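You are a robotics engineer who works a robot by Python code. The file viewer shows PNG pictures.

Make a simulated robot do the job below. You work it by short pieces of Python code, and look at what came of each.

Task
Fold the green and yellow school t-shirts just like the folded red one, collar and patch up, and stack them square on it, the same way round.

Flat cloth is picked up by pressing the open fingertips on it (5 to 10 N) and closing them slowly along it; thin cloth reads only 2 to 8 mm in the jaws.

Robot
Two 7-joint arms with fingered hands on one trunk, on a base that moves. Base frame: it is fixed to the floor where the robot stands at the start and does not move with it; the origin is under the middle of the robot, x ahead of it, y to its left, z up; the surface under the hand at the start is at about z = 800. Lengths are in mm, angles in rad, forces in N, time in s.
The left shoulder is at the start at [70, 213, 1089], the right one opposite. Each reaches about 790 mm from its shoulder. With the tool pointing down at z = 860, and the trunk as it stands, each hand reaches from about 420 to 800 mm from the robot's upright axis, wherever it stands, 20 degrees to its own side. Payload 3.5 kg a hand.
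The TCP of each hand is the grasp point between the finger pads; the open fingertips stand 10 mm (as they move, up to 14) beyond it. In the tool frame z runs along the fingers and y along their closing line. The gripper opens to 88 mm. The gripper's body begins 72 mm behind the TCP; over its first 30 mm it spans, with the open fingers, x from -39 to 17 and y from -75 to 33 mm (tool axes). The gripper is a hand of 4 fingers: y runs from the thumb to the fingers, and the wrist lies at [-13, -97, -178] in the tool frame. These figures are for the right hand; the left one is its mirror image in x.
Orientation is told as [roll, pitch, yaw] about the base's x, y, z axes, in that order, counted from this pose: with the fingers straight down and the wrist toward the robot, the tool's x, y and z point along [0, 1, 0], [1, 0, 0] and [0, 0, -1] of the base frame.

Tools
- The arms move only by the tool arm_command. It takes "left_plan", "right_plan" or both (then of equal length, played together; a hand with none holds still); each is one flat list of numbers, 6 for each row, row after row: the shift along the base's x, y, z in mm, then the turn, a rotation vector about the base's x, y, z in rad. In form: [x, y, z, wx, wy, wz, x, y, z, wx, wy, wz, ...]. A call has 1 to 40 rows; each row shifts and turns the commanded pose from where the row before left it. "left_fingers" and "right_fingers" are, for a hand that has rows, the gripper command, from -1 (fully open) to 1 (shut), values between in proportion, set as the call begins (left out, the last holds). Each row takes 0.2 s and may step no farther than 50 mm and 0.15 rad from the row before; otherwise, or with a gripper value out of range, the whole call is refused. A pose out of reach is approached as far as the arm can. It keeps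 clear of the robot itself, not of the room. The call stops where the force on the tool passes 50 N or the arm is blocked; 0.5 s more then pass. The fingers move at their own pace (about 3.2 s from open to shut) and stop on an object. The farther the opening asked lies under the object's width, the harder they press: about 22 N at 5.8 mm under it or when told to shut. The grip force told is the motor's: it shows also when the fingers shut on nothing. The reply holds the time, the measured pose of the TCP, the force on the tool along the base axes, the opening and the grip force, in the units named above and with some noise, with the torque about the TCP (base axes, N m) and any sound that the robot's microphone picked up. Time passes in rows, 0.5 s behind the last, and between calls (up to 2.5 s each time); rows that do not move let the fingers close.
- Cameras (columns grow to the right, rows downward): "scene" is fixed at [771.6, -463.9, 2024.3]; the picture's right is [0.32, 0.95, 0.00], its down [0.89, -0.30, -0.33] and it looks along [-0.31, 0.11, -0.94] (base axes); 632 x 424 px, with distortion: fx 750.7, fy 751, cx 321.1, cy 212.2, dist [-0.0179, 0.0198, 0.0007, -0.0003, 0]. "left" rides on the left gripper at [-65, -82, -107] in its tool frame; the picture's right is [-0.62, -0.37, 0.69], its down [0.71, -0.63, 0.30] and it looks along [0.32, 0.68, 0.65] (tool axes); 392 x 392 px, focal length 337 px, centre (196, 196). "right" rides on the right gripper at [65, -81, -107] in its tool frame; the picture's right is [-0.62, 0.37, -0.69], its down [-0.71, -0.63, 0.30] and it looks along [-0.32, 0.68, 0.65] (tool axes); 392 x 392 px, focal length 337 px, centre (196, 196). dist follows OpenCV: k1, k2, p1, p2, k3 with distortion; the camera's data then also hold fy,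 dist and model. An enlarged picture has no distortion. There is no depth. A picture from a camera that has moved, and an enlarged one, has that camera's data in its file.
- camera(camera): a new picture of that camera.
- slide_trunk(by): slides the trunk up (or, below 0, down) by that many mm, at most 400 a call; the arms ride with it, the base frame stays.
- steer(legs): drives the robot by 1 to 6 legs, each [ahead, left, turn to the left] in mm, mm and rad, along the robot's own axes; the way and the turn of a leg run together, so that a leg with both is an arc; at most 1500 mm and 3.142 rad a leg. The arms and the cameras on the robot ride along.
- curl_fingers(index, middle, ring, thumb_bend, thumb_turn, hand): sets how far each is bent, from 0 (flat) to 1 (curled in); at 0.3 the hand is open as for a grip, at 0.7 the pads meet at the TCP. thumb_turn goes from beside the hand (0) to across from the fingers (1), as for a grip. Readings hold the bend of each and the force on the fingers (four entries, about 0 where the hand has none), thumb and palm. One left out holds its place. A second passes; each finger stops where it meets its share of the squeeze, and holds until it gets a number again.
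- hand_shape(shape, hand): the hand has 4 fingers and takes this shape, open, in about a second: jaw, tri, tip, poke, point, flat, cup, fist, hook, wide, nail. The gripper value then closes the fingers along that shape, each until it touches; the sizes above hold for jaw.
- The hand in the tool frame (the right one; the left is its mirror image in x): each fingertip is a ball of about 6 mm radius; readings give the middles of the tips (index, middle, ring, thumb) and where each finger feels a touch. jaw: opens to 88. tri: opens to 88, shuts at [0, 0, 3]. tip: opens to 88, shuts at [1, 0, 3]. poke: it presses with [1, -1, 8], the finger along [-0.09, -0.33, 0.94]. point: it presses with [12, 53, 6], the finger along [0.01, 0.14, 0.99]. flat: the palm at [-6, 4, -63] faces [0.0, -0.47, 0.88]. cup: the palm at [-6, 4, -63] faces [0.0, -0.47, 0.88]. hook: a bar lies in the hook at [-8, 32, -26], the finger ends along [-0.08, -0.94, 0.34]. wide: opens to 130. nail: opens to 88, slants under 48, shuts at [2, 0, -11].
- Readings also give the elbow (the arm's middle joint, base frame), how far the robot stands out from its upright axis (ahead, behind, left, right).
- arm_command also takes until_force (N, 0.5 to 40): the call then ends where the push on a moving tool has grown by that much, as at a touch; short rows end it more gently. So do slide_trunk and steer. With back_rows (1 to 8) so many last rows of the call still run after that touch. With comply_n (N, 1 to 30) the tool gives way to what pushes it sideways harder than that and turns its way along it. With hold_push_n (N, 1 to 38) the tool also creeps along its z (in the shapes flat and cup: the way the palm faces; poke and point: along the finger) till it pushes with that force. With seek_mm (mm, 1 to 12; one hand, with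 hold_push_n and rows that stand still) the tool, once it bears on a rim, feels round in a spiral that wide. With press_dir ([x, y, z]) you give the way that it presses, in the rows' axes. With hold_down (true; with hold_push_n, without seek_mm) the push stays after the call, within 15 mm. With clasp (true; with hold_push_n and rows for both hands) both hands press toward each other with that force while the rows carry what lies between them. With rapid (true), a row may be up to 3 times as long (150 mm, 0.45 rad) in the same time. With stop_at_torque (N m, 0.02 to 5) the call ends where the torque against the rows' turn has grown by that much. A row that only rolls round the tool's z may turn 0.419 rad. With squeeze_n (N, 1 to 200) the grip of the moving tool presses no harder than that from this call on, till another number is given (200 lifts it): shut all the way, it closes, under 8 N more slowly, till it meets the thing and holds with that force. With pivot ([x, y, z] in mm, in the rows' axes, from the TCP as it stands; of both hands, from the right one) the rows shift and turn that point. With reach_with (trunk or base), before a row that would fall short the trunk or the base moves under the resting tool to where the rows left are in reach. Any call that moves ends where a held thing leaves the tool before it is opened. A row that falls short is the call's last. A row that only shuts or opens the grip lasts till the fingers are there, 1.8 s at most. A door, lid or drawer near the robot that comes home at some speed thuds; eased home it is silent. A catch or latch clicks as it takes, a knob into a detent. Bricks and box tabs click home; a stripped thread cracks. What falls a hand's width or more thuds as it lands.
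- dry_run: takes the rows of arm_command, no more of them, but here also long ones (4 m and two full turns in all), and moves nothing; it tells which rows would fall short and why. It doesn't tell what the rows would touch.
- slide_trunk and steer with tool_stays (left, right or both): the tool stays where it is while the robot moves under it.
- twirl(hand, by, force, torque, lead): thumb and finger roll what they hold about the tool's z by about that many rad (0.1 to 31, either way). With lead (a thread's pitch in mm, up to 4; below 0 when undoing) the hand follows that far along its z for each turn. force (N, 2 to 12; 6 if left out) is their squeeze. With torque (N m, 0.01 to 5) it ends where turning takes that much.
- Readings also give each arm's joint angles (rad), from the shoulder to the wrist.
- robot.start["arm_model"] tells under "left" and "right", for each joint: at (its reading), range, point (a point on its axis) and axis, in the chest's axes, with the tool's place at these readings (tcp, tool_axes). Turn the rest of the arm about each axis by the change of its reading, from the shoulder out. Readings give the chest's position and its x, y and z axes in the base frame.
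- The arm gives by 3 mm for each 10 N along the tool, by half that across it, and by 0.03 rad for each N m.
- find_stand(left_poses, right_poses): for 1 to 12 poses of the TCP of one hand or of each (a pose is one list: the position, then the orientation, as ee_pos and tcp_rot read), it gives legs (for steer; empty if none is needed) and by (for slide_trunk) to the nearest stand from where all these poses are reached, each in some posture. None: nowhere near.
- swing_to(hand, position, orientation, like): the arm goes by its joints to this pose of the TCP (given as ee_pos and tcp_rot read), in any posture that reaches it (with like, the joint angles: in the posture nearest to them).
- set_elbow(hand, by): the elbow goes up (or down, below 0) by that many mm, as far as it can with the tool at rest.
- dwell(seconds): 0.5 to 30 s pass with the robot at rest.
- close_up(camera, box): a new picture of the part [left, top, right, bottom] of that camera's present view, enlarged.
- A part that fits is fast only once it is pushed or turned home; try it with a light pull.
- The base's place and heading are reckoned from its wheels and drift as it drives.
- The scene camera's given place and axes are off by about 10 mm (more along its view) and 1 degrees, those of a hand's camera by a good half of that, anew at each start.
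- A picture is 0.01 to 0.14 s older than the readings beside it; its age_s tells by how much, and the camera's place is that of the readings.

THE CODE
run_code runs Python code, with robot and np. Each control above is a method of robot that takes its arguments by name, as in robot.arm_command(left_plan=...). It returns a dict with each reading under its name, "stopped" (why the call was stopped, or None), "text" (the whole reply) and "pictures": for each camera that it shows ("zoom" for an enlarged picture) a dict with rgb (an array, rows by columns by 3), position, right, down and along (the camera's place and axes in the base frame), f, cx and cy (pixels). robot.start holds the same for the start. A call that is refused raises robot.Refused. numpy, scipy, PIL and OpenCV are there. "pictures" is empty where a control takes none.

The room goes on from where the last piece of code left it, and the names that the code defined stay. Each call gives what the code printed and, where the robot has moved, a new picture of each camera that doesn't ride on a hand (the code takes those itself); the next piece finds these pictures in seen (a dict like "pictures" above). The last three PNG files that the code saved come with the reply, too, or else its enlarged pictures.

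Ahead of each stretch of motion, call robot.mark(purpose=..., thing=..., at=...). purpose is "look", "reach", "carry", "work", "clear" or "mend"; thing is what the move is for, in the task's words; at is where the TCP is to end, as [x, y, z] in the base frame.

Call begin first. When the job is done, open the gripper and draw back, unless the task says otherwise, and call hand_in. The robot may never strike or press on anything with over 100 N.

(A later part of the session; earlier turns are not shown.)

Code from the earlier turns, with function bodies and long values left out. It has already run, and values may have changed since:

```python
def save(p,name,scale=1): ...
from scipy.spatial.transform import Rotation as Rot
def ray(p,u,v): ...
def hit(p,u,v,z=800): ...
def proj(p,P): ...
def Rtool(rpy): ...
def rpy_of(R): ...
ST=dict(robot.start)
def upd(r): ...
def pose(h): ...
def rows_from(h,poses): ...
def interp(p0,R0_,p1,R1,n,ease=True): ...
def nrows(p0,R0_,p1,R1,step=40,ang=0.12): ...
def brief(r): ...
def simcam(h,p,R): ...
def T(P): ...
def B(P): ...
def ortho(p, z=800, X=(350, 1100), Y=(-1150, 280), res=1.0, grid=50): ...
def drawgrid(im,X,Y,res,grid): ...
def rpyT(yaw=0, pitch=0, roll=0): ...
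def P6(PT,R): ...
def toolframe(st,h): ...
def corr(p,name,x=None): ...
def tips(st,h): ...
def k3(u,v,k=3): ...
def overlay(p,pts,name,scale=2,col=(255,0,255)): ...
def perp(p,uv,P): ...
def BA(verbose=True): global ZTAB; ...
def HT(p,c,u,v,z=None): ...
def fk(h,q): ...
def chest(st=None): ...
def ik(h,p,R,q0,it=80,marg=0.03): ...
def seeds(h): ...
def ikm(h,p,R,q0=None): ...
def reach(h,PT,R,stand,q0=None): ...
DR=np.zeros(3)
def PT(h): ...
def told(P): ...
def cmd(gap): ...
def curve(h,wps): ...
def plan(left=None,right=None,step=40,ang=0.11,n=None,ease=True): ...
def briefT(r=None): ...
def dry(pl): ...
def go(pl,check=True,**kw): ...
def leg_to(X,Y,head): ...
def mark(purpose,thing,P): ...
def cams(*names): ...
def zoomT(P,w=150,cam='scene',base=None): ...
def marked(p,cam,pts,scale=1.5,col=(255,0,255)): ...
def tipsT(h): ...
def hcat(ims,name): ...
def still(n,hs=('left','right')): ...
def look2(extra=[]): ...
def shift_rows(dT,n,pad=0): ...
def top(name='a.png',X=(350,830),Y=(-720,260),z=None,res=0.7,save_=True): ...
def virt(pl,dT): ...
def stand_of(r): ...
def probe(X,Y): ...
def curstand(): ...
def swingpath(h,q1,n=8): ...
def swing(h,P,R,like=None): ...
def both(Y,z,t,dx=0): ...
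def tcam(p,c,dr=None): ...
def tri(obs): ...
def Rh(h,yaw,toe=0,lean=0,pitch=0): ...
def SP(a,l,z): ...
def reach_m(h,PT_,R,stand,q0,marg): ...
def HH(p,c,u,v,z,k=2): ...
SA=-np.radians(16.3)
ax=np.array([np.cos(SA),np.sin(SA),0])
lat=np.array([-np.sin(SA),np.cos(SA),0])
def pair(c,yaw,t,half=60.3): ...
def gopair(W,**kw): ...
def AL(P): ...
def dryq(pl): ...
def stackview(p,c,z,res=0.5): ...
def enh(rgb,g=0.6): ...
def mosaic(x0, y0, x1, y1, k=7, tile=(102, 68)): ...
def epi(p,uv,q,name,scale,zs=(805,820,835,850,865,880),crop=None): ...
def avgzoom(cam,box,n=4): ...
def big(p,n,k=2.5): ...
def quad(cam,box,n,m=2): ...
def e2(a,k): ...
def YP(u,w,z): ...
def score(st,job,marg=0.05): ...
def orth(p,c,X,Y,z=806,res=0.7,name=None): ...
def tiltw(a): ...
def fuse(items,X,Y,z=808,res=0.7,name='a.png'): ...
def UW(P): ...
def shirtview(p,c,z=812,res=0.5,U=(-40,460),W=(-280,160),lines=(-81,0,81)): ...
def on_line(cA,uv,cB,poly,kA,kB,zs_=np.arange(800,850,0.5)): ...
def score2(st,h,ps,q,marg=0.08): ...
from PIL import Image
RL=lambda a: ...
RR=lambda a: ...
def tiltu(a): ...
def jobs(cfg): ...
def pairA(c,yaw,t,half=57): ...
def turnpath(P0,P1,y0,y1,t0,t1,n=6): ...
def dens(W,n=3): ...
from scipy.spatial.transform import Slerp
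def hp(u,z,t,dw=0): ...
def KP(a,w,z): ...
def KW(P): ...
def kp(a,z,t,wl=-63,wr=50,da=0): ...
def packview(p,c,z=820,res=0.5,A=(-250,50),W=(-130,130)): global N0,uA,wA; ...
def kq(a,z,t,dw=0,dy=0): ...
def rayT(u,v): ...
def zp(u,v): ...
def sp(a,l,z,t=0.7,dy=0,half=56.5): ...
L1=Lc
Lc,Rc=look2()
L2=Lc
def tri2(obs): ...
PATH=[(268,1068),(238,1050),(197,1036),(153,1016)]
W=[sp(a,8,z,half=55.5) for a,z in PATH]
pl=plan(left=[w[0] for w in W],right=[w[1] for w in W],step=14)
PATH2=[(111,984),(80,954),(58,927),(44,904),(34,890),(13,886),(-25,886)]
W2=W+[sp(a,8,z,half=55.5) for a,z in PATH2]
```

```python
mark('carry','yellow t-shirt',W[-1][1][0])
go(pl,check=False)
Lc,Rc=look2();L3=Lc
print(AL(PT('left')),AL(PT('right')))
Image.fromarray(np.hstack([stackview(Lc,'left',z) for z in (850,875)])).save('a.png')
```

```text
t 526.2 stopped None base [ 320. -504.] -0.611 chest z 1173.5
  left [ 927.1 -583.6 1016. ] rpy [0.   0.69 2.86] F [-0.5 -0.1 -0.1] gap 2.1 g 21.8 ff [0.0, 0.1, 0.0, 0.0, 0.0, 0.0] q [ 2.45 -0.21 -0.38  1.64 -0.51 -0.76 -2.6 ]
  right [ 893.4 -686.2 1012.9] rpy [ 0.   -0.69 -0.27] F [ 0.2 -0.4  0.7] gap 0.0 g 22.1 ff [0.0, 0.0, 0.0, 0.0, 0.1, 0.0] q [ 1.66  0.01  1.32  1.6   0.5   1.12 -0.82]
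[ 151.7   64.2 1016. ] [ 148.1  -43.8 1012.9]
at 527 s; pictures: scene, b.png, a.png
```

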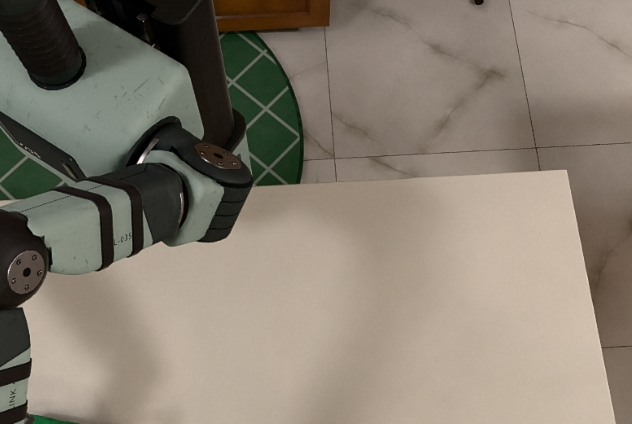

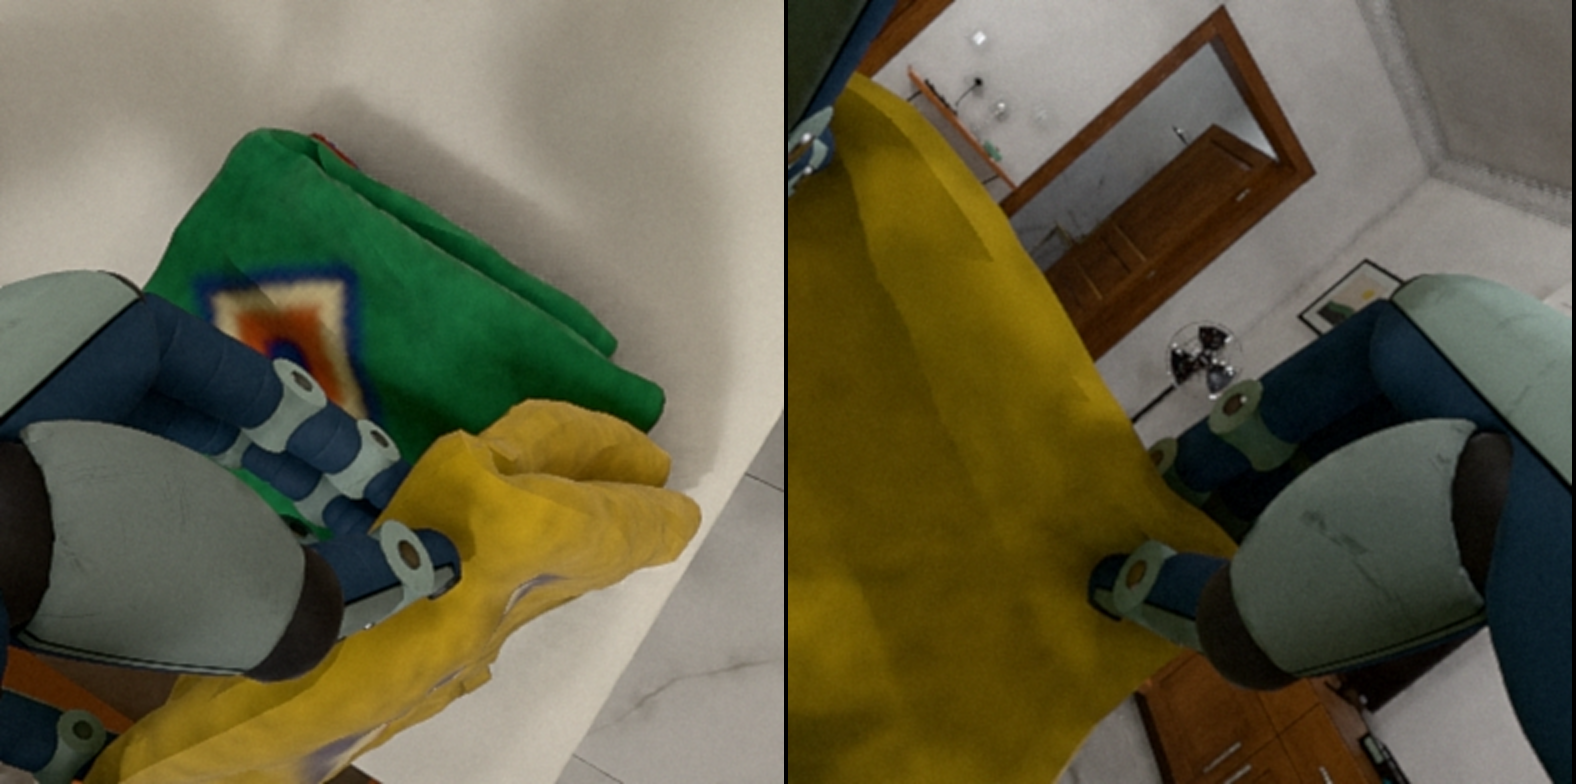

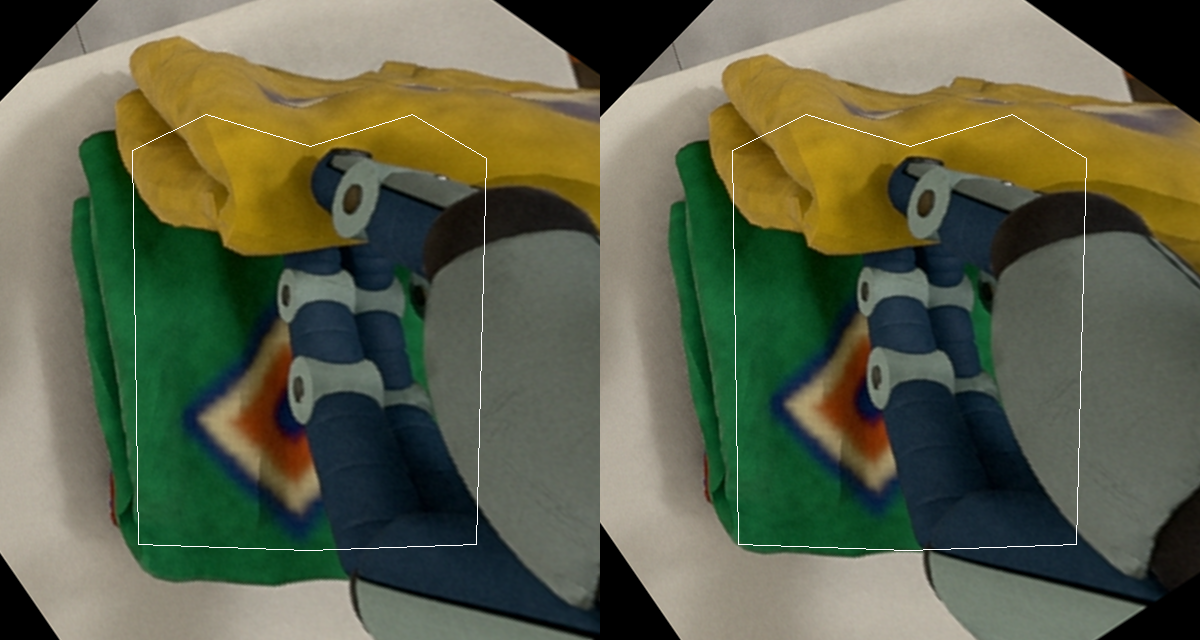

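```python
W=[sp(a,9,z,half=56) for a,z in [(111,985),(80,956),(57,929),(42,908),(32,895)]]
mark('carry','yellow t-shirt',W[-1][1][0])
gopair(W,step=15)
Lc,Rc=look2();L4=Lc
print(AL(PT('left')),AL(PT('right')))
Image.fromarray(np.hstack([stackview(Lc,'left',z) for z in (850,880)])).save('a.png')
```

```text
t 529.9 stopped None base [ 320. -504.] -0.611 chest z 1173.9
  left [ 812.5 -548.3  895.3] rpy [0.01 0.7  2.86] F [-0.4 -0.2  0.3] gap 2.1 g 22.1 ff [0.0, 0.1, 0.1, 0.0, 0.1, 0.0] q [ 2.4  -0.27 -0.16  2.15 -0.28 -0.2  -2.68]
  right [ 780.9 -657.4  895.5] rpy [-0.01 -0.7  -0.28] F [ 0.6 -0.7  0.9] gap 0.0 g 21.7 ff [0.0, 0.0, 0.1, 0.0, 0.0, 0.0] q [ 1.54 -0.06  0.99  1.87  0.42  1.54 -0.58]
[ 31.8  65.9 895.3] [ 32.1 -47.7 895.5]
at 531 s; pictures: scene, b.png, a.png
```

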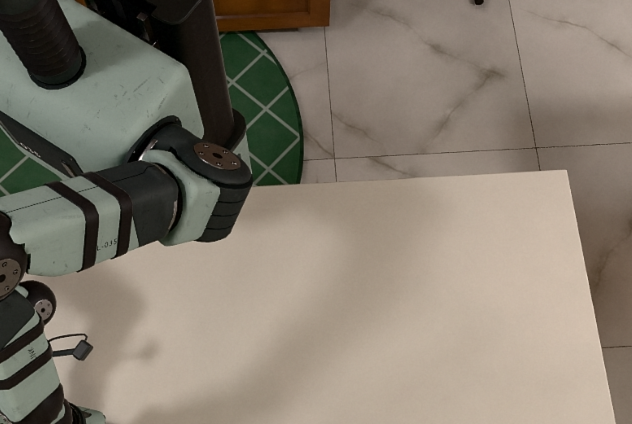

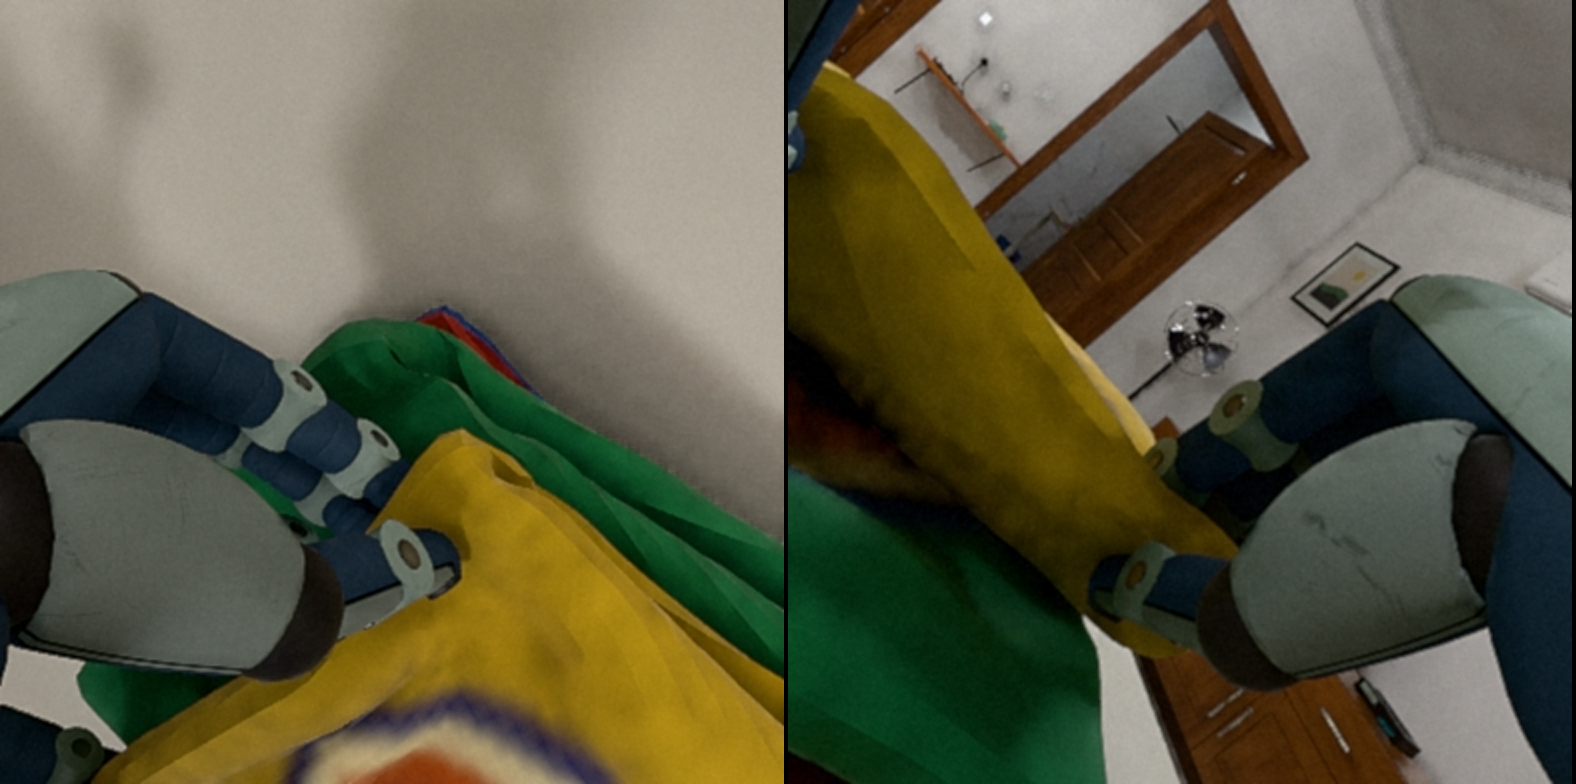

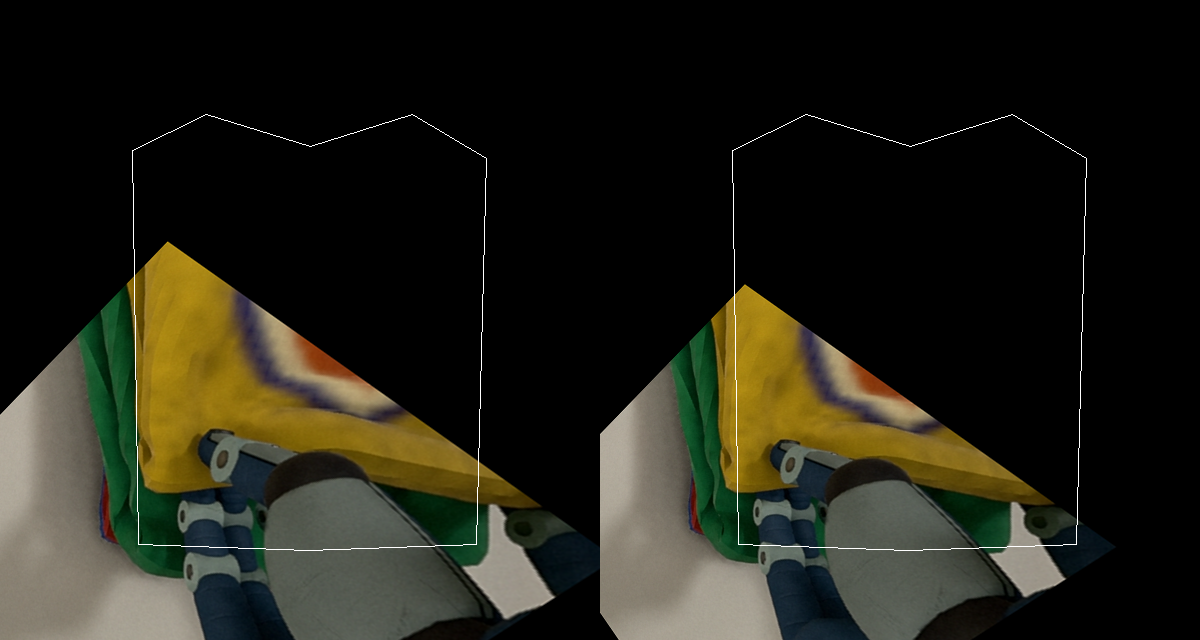

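```python
W=[sp(16,9,890,half=56)]
mark('carry','yellow t-shirt',W[-1][1][0])
gopair(W,step=5)
Lc,Rc=look2()
print(AL(PT('left')),AL(PT('right')))
Image.fromarray(np.hstack([stackview(Lc,'left',z) for z in (850,885)])).save('a.png')
```

```text
t 532.9 stopped None base [ 320. -504.] -0.611 chest z 1174.2
  left [ 797.  -544.6  890.4] rpy [0.   0.7  2.85] F [-0.2 -0.3  0.5] gap 2.1 g 21.9 ff [0.0, 0.0, 0.0, 0.0, 0.0, 0.1] q [ 2.41 -0.25 -0.1   2.2  -0.21 -0.16 -2.69]
  right [ 765.7 -651.8  890. ] rpy [ 0.   -0.7  -0.28] F [ 0.7 -0.6  0.6] gap 0.0 g 22.5 ff [0.0, 0.0, 0.0, 0.0, 0.0, 0.0] q [ 1.53 -0.06  0.96  1.91  0.42  1.59 -0.56]
[ 15.9  65.1 890.4] [ 15.9 -46.6 890. ]
at 534 s; pictures: scene, b.png, a.png
```

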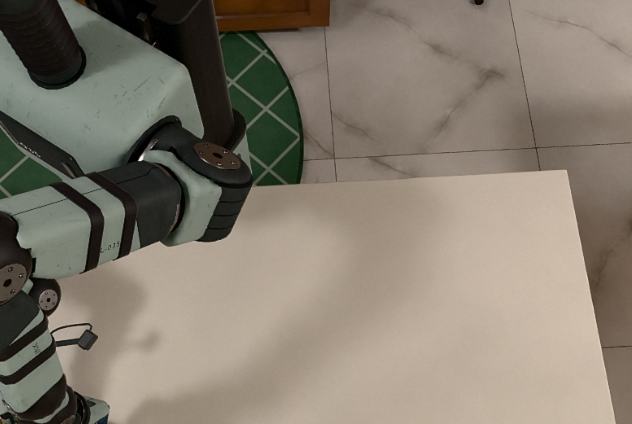

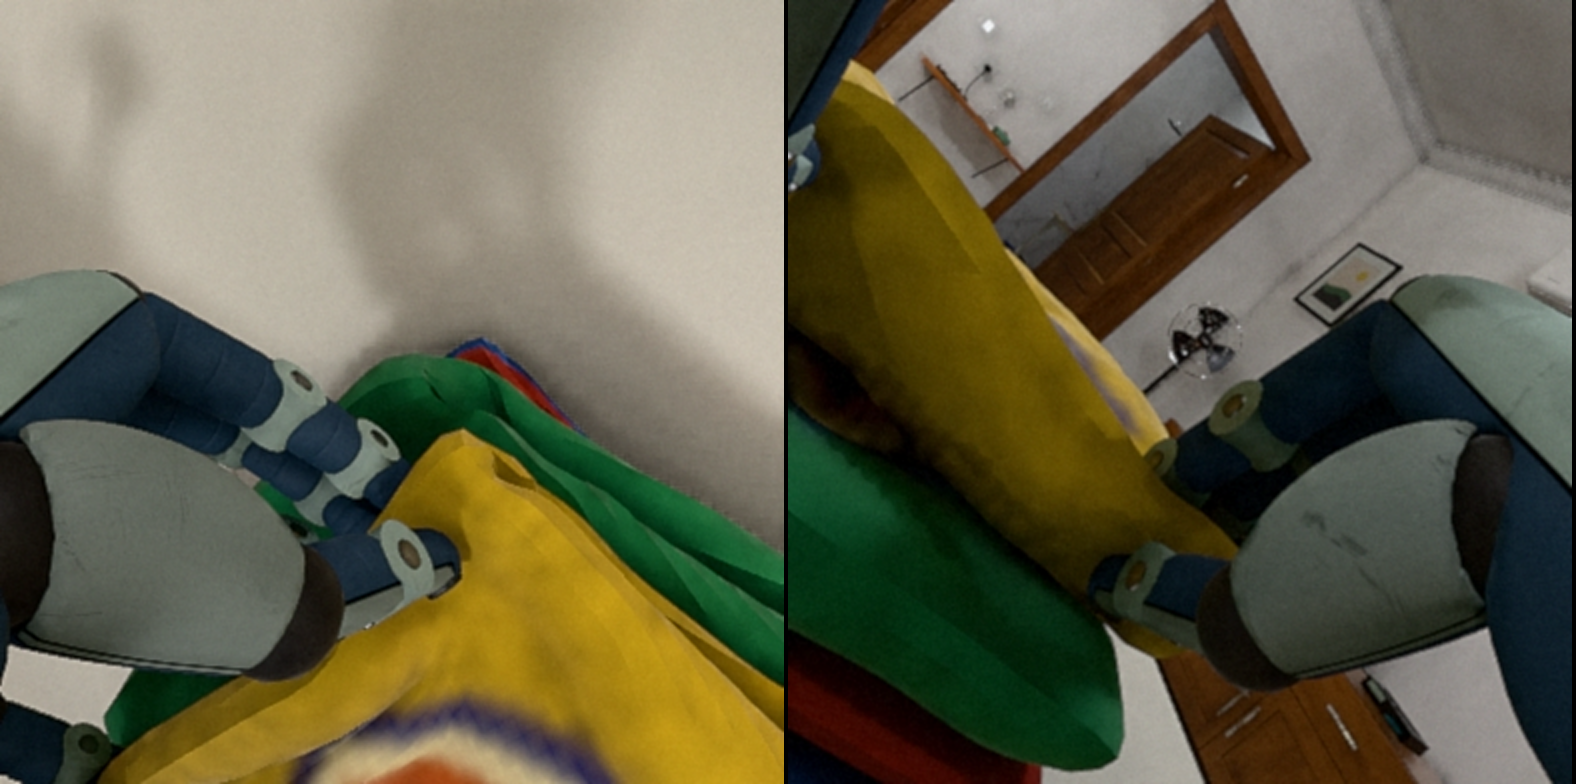

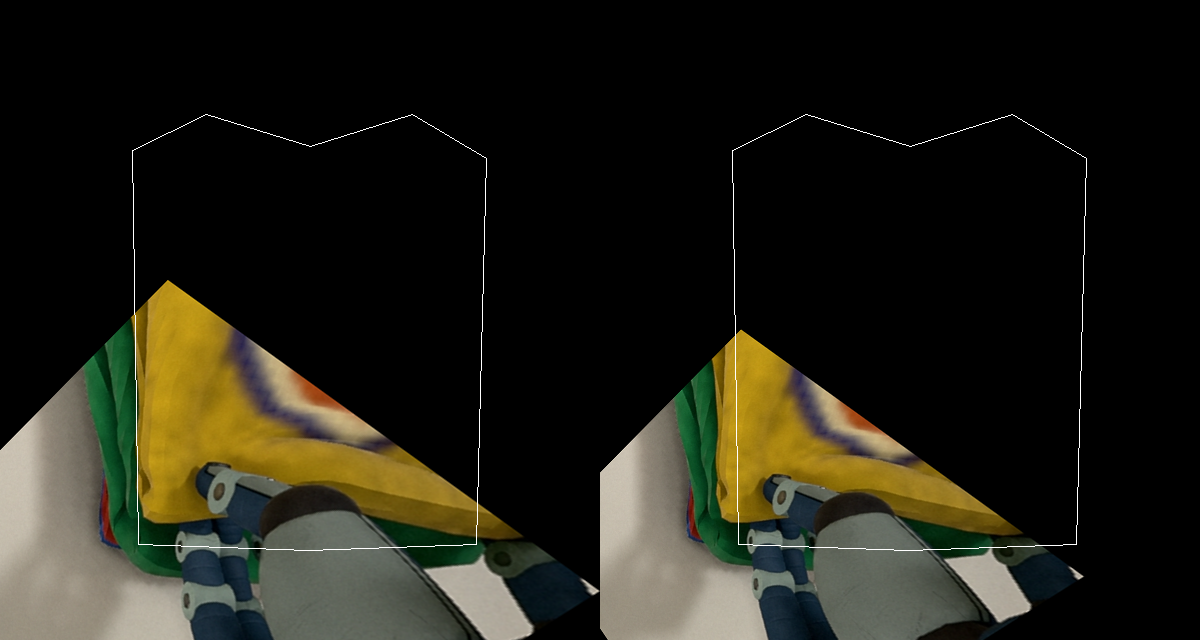

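```python
mark('clear','yellow t-shirt',sp(-45,9,915)[1][0])
rows=[]
for da,dz in [(-1,1),(-2,1.5),(-3,1.5),(-5,1),(-6,1),(-7,1),(-7,1)]: rows+=list(B(ax*da+[0,0,dz]))+[0,0,0]
rows=[float(x) for x in rows]
go({'left_plan':rows,'right_plan':rows},left_fingers=cmd(26),right_fingers=cmd(26))
Lc,Rc=look2()
print(AL(PT('left')),AL(PT('right')))
Image.fromarray(np.hstack([stackview(Lc,'left',z) for z in (850,885)])).save('a.png')
```

```text
t 537.0 stopped None base [ 320. -504.] -0.611 chest z 1174.2
  left [ 766.7 -536.1  897.5] rpy [0.   0.7  2.85] F [-0.3  0.1  0.5] gap 26.9 g 0.1 ff [0.0, 0.0, 0.1, 0.0, 0.1, 0.0] q [ 2.48 -0.28 -0.06  2.31 -0.21 -0.1  -2.66]
  right [ 735.7 -643.   897.3] rpy [ 0.   -0.7  -0.28] F [ 0.1 -0.6  0.6] gap 25.3 g 0.1 ff [0.0, 0.1, 0.0, 0.0, 0.0, 0.1] q [ 1.48 -0.02  1.01  2.02  0.44  1.7  -0.61]
[-15.6  64.8 897.5] [-15.3 -46.6 897.3]
at 537 s; pictures: scene, b.png, a.png
```

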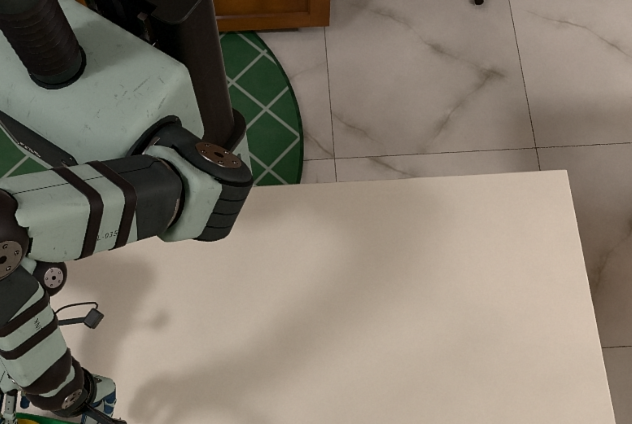

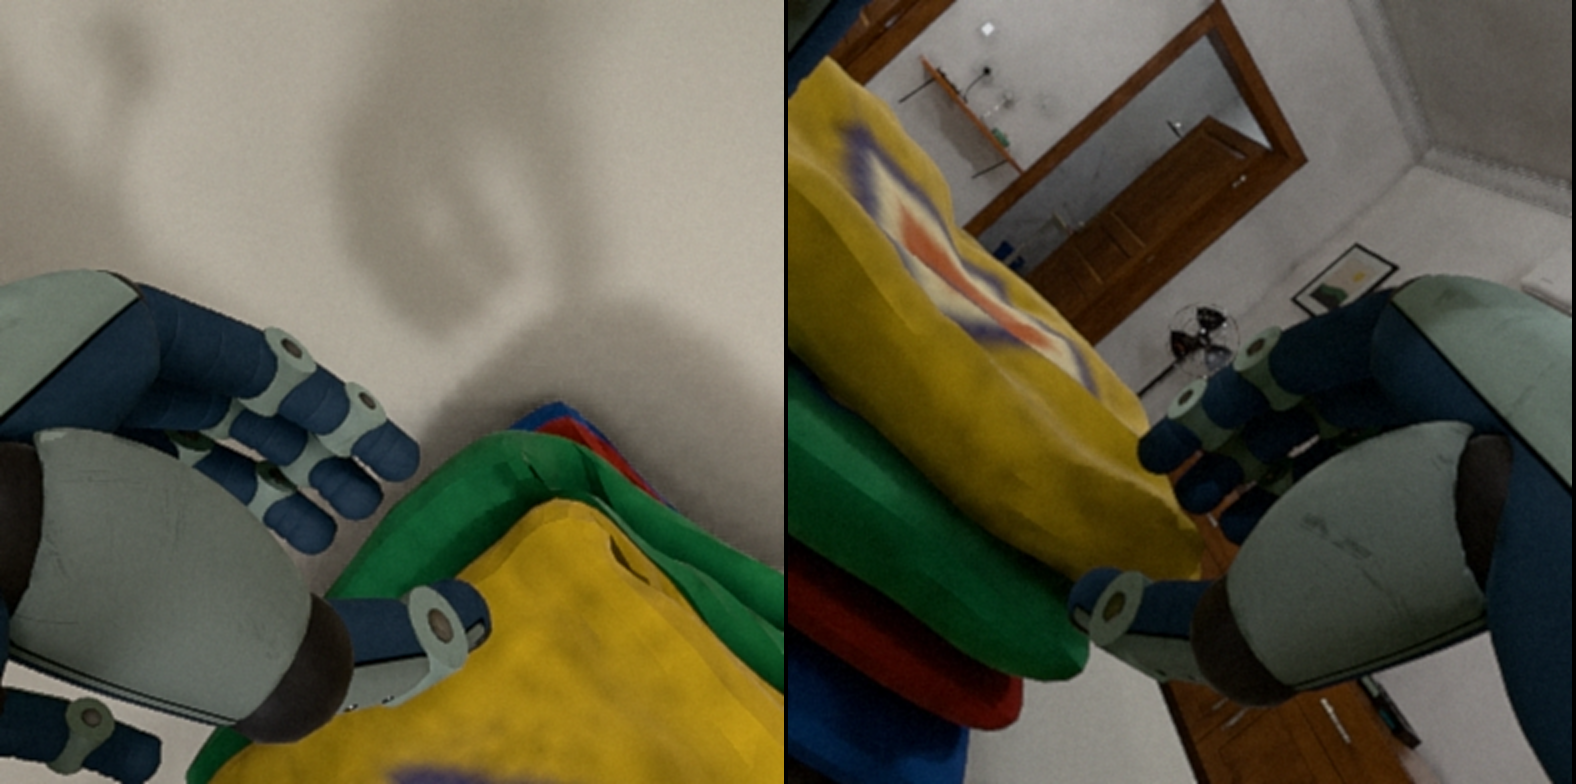

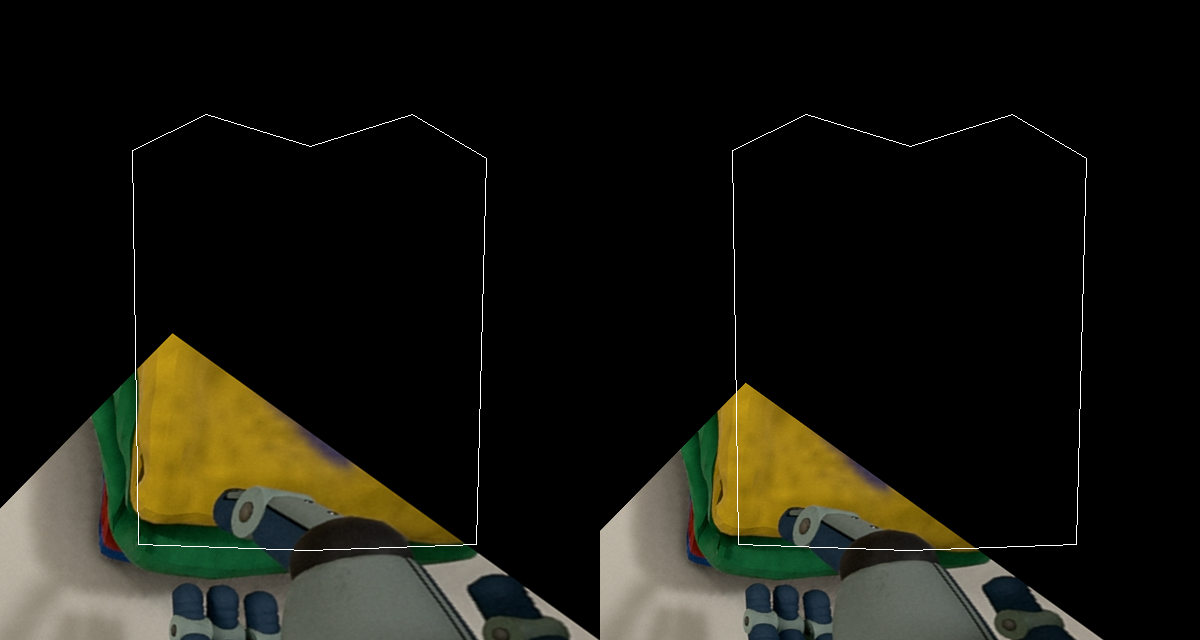

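```python
RLd=rpyT(SA-np.pi,0.7)
L=[(SP(-20,65,935),RLd),(SP(40,45,1030),RLd),(SP(175,-35,1140),RLd)]
R=[(SP(-35,-60,925),rpyT(SA,-0.68)),(SP(-50,-150,975),rpyT(SA-0.1,-0.62)),(SP(-60,-250,1000),rpyT(SA-0.25,-0.55))]
pl=plan(left=L,right=R,step=32)
mark('clear','stack of t-shirts',R[-1][0])
go(pl)
Lc,Rc=look2();L5=Lc
Image.fromarray(np.hstack([stackview(Lc,'left',z) for z in (850,890)])).save('a.png')
```

```text
t 540.7 stopped None base [ 320. -504.] -0.611 chest z 1173.7
  left [ 922.4 -686.9 1140.1] rpy [-0.01  0.7   2.85] F [-0.2  0.4  0. ] gap 26.9 g 0.1 ff [0.0, 0.1, 0.0, 0.1, 0.0, 0.0] q [ 2.48 -0.13 -0.    1.14 -0.2  -1.28 -2.54]
  right [ 638.  -825.4  999.8] rpy [-0.   -0.55 -0.54] F [-0.5 -0.5  0.2] gap 25.3 g 0.2 ff [0.0, 0.1, 0.0, 0.0, 0.0, 0.0] q [ 1.18  0.9   1.6   2.54 -0.02  1.58 -1.62]
at 541 s; pictures: scene, b.png, a.png
```

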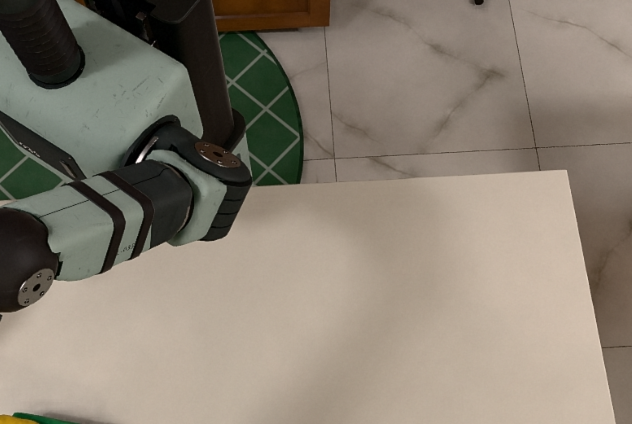

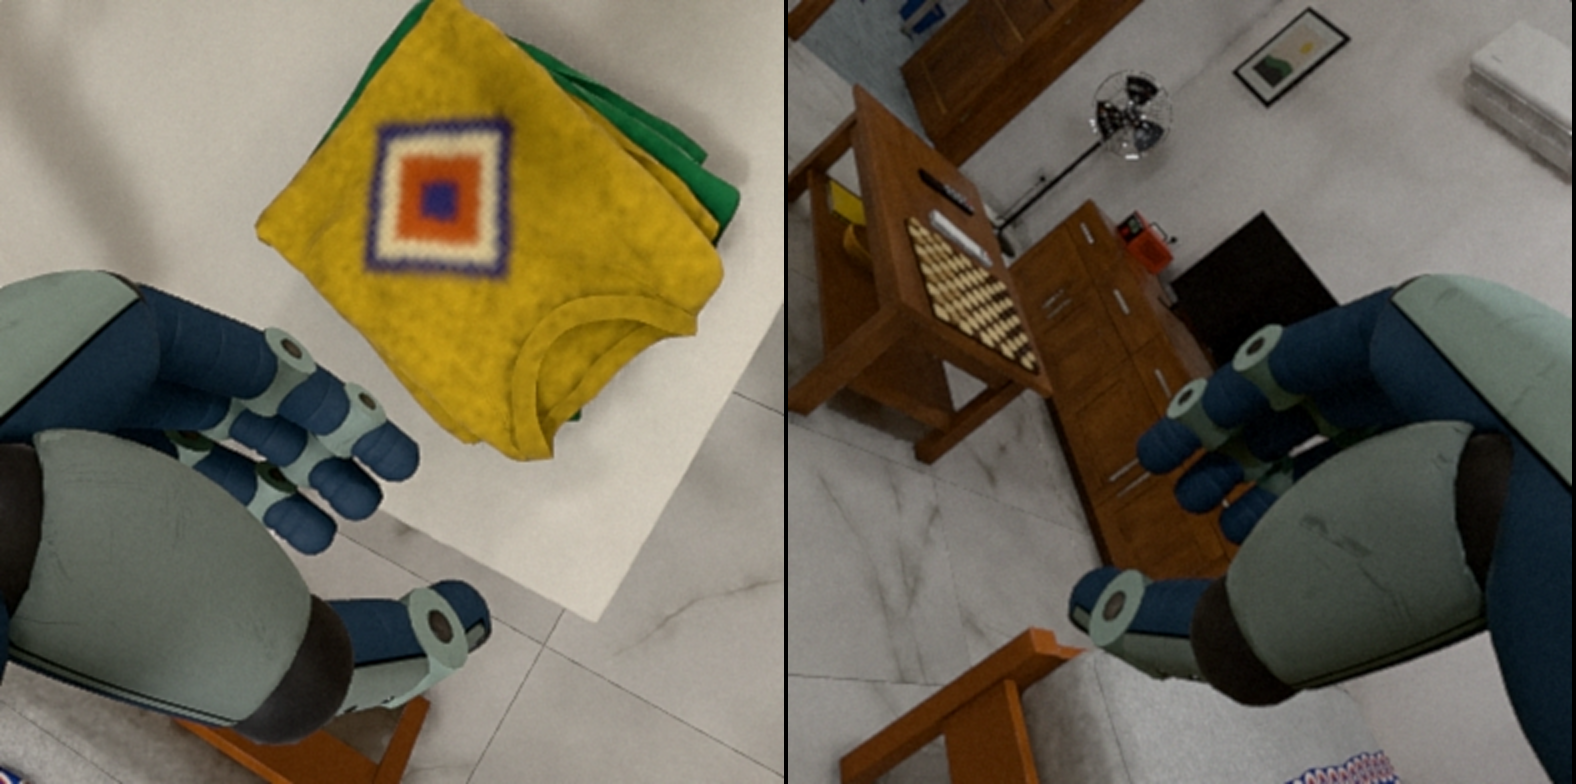

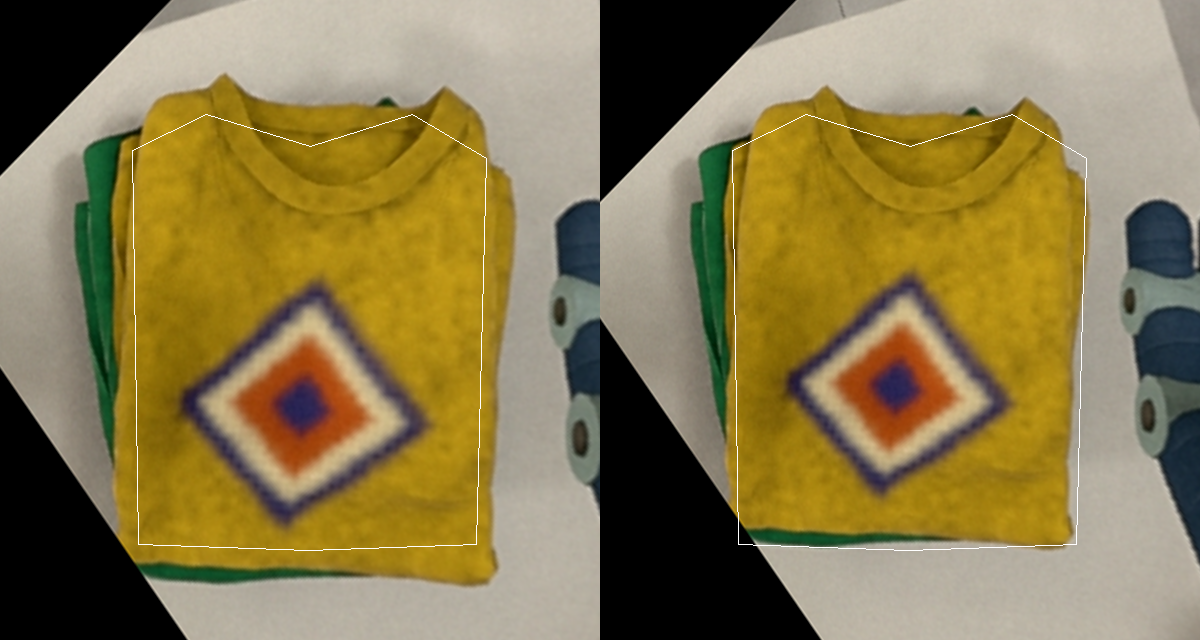

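```python
z=robot.close_up(camera='left',box=[120,0,380,260])['pictures']['zoom']
Image.fromarray(z['rgb']).resize((1040,1040),Image.BICUBIC).save('a.png')
print('cam',AL(T(tcam(L5,'left')['position'])+DR))
print('corner',HH(L5,'left',597,623,802)+DR,HH(L5,'left',783,305,802)+DR,HH(L5,'left',385,512,802)+DR)
for nm,(u,v) in dict(foldR=(257,230),foldM=(340,135),foldL=(432,3),neckR=(551,457),neckL=(696,333),shL=(722,270),shR=(500,455),hemR=(465,442),hemL=(718,225),patch=(438,201),p1=(376,124),p2=(513,115),p3=(510,281),p4=(363,271),gtip=(579,420),gshL=(739,195),ghemL=(707,158)).items():
    print(nm,[AL(HH(L5,'left',u,v,z)+DR) for z in (855,875,895)])
```

```text
cam [ 168.4   30.1 1270. ]
corner [1044.62572181 -841.62726874  802.        ] [1040.17964601 -594.51230032  802.        ] [ 872.66029327 -846.71966276  802.        ]
foldR [array([-17.3, -92.7, 855. ]), array([ -8.3, -86.8, 875. ]), array([ 6.00e-01, -8.08e+01,  8.95e+02])]
foldM [array([ -8.7, -10.3, 855. ]), array([-2.00e-01, -8.40e+00,  8.75e+02]), array([  8.3,  -6.4, 895. ])]
foldL [array([ -9.9,  80.9, 855. ]), array([ -1.3,  78.5, 875. ]), array([  7.3,  76. , 895. ])]
neckR [array([223.9, -70.9, 855. ]), array([221.2, -66. , 875. ]), array([218.6, -61.1, 895. ])]
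neckL [array([231. ,  39.2, 855. ]), array([228. ,  38.7, 875. ]), array([225. ,  38.3, 895. ])]
shL [array([216.2,  72.8, 855. ]), array([213.9,  70.7, 875. ]), array([211.6,  68.7, 895. ])]
shR [array([200.8, -92.3, 855. ]), array([199.2, -86.4, 875. ]), array([197.7, -80.5, 895. ])]
hemR [array([ 179.2, -101.9,  855. ]), array([178.7, -95.5, 875. ]), array([178.2, -89.2, 895. ])]
hemL [array([197.5,  88.6, 855. ]), array([196.1,  85.8, 875. ]), array([194.7,  83. , 895. ])]
patch [array([ 6.67e+01, -8.00e-01,  8.55e+02]), array([7.16e+01, 7.00e-01, 8.75e+02]), array([ 76.5,   2.2, 895. ])]
p1 [array([  6. ,   9.1, 855. ]), array([ 13.8,  10.1, 875. ]), array([ 21.6,  11.1, 895. ])]
p2 [array([ 69.5,  63.5, 855. ]), array([ 74.3,  61.9, 875. ]), array([ 79. ,  60.3, 895. ])]
p3 [array([132.2,  -7.8, 855. ]), array([134.,  -6., 875.]), array([135.7,  -4.2, 895. ])]
p4 [array([ 57. , -64.5, 855. ]), array([ 62.3, -59.9, 875. ]), array([ 67.7, -55.4, 895. ])]
gtip [array([219.8, -42.1, 855. ]), array([217.3, -38.6, 875. ]), array([214.9, -35.2, 895. ])]
gshL [array([194.3, 106.4, 855. ]), array([193. , 102.8, 875. ]), array([191.8,  99.1, 895. ])]
ghemL [array([168.1, 110.3, 855. ]), array([168.1, 106.4, 875. ]), array([168.2, 102.5, 895. ])]
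at 541 s; pictures: a.png
```

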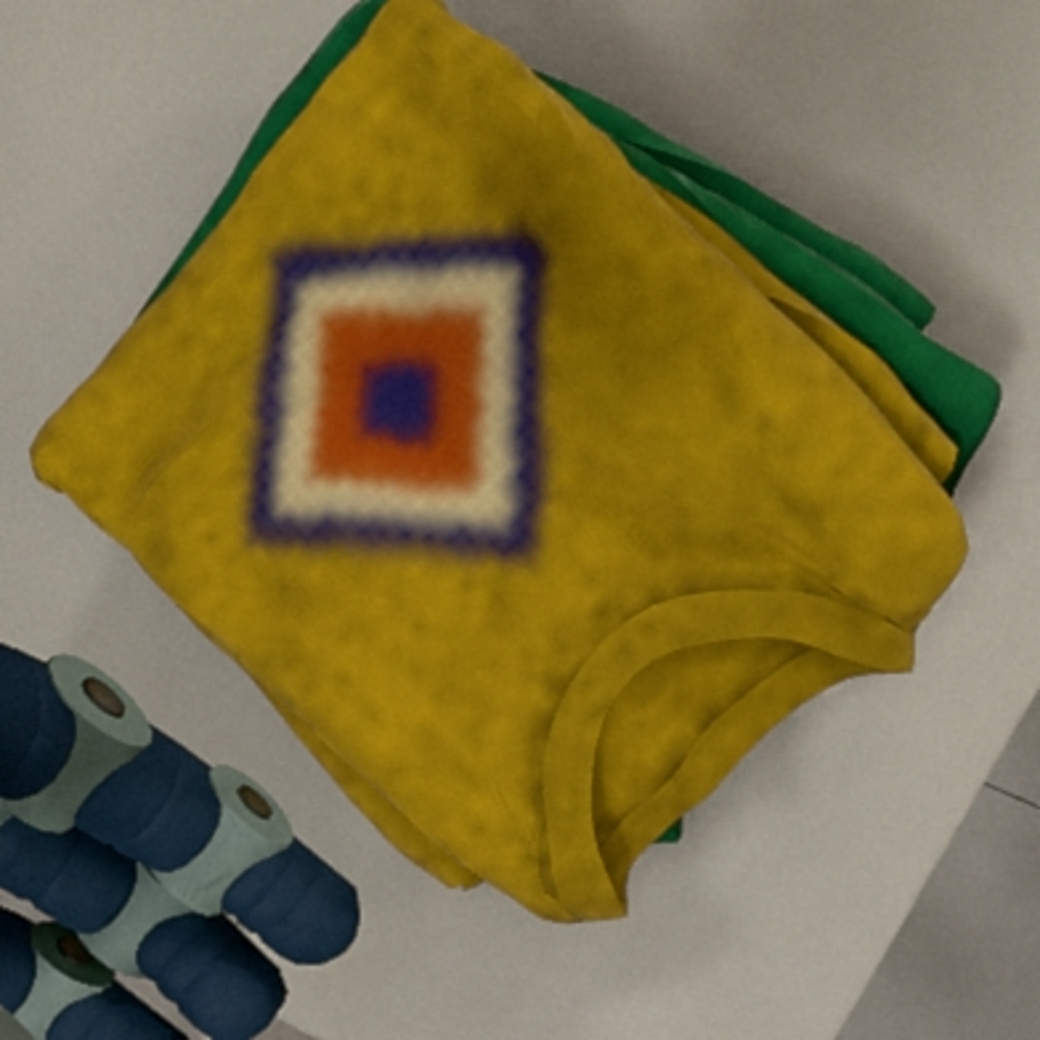

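```python
Rp=rpyT(SA+np.pi/2)
R=[(SP(40,-240,985),rpyT(SA+0.5,-0.3)),(SP(140,-200,945),rpyT(SA+1.3,-0.05)),(SP(165,-175,905),Rp)]
pl=plan(right=R,step=30)
mark('reach','yellow t-shirt right edge',R[-1][0])
go(pl,right_fingers=cmd(80))
Lc,Rc=look2();R6=Rc
print([AL(p) for p in tipsT('right')])
```

```text
right hand would fall short: row 4, 5, 6, 7, 8, 9, 10, 11, 12, 13, 14, 15, 16, 17, 18, 19, 20 (row 4: joint 3, 7 at its end (1 is at the shoulder); short by 12.0 mm and 0.105 rad; no clear posture reaches the last pose from here; it does with the base 100.0 mm ahead and 0.0 to the left; with reach_with the robot looks for a place from which the rows are in reach)
right fingertips at the last pose, as now bent (base frame): [[626.0, -1004.0, 901.0], [639.0, -1011.0, 901.0], [650.0, -1018.0, 905.0], [610.0, -1039.0, 902.0]]
Traceback (most recent call last):
  File "code220", line 5, in <module>
    go(pl,right_fingers=cmd(80))
    ~~^^^^^^^^^^^^^^^^^^^^^^^^^^
  File "code13", line 40, in go
    if check and not dry(pl): raise RuntimeError('not in reach')
                              ^^^^^^^^^^^^^^^^^^^^^^^^^^^^^^^^^^
RuntimeError: not in reach
at 541 s; pictures: scene
```

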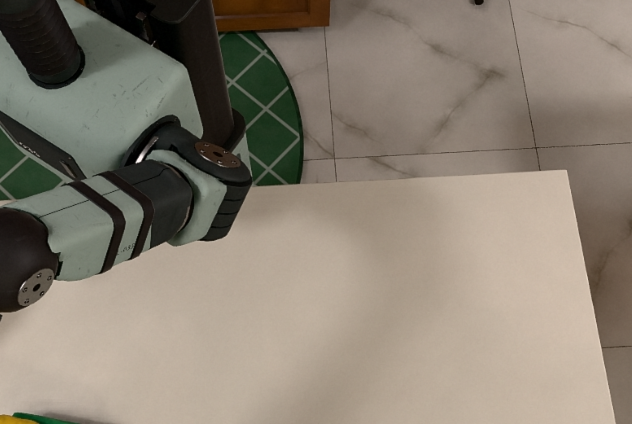

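```python
st=curstand();qR=np.array(ST['right_joint angles'])
def tl(a): return Rot.from_rotvec(B(lat)*(-a)).as_matrix()  # a>0 fingers toward +a
print((tl(0.3)@rpyT(SA))[:,2]@B(ax))
for nm,P,R_ in (('side',SP(155,-110,866),rpyT(SA)),('side t',SP(155,-110,866),rpyT(SA,-0.1)),('back',SP(165,-150,866),Rp),('back r.2',SP(165,-150,866),tl(0.2)@Rp),('back r.35',SP(165,-150,866),tl(0.35)@Rp),('back 1.2',SP(150,-145,866),rpyT(SA+1.2))):
    R0=Rtool(ST['right_tcp_rot']);sl=Slerp([0,1],Rot.from_matrix([R0,R_]));P0=PT('right')
    ps=[(P0+(P-P0)*s,sl(s**1.5).as_matrix()) for s in np.linspace(0.1,1,8)]
    o,q=score2(st,'right',ps,qR)
    pl={'right_plan':rows_from('right',[(told(p),r) for p,r in ps])}
    print(nm,o,q.round(2),dryq(pl))
```

```text
0.29552020666133966
side [0.0, 0.0, 0.0, 0.0, 0.0, 0.0, 0.0, 0.0] [ 0.88 -0.26  2.49  0.95  0.29  1.17 -2.43] (True, 'every row is in reach')
side t [0.0, 0.0, 0.0, 0.0, 0.0, 0.0, 0.0, 0.0] [ 0.83 -0.19  2.39  1.07  0.21  1.12 -2.42] (True, 'every row is in reach')
back [0.0, 0.0, 0.0, 0.0, 0.0, 0.0, 0.0, 45.0] [ 1.52 -0.22  0.66  0.39 -0.01 -1.11 -1.7 ] (False, 'right hand would fall short: row 8 (row 8: the arm is stretched; short by 25.0 mm and 0.244 rad; no clear posture reaches the last pose from here; it ')
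back r.2 [0.0, 0.0, 0.0, 0.0, 0.0, 0.0, 0.0, 20.0] [ 1.39 -0.3   0.65  0.11  0.   -1.15 -1.83] (False, 'right hand would fall short: row 8 (row 8: the arm is stretched; short by 11.0 mm and 0.105 rad; no clear posture reaches the last pose from here; it ')
back r.35 [0.0, 0.0, 0.0, 0.0, 0.0, 0.0, 0.0, 0.0] [ 1.42 -0.27  0.8   0.21  0.22 -0.99 -2.16] (True, 'every row is in reach')
back 1.2 [0.0, 0.0, 0.0, 0.0, 0.0, 0.0, 0.0, 22.0] [ 1.47 -0.25  0.62  0.31 -0.01 -0.99 -1.39] (False, 'right hand would fall short: row 8 (row 8: the arm is stretched; short by 3.0 mm and 0.017 rad; the last pose is in reach with the trunk moved by -50.')
at 541 s; pictures: scene
```

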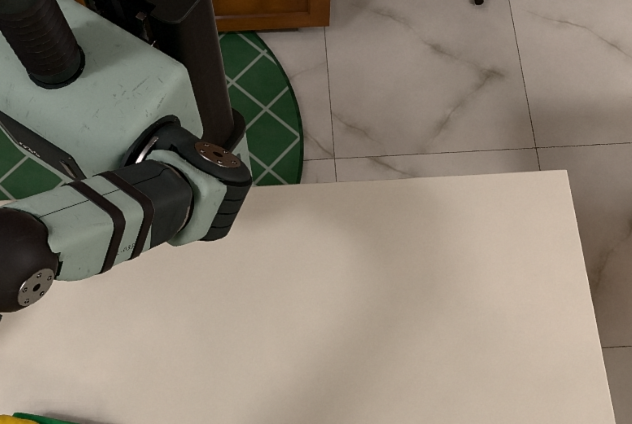

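```python
Rs_=rpyT(SA-0.06,-0.03)
R=[(SP(40,-205,950),rpyT(SA-0.15,-0.3)),(SP(125,-145,890),rpyT(SA-0.08,-0.08)),(SP(142,-120,869),Rs_)]
pl=plan(right=R,step=28)
mark('reach','yellow t-shirt right edge',R[-1][0])
go(pl,right_fingers=cmd(50))
Lc,Rc=look2();R6=Rc;L6=Lc
print([AL(p) for p in tipsT('right')])
Image.fromarray(np.hstack([stackview(Lc,'left',875),stackview(Rc,'right',875)])).save('a.png')
```

```text
t 544.2 stopped None base [ 320. -504.] -0.611 chest z 1173.8
  left [ 922.6 -686.7 1139.9] rpy [-0.01  0.7   2.85] F [-0.2  0.3 -0.2] gap 26.9 g 0.0 ff [0.0, 0.0, 0.0, 0.0, 0.0, 0.0] q [ 2.48 -0.14  0.    1.15 -0.2  -1.28 -2.54]
  right [ 864.6 -757.7  869. ] rpy [ 0.   -0.04 -0.34] F [-0.4 -0.1  0.5] gap 49.2 g 0.1 ff [0.0, 0.1, 0.1, 0.0, 0.0, 0.0] q [ 0.74 -0.15  2.5   1.25  0.23  1.28 -2.46]
[array([ 172.2, -117.3,  865.7]), array([ 170.3, -132. ,  866.2]), array([ 170.7, -145.4,  870.2]), array([ 109. , -118.8,  864.6])]
at 544 s; pictures: scene, b.png, a.png
```

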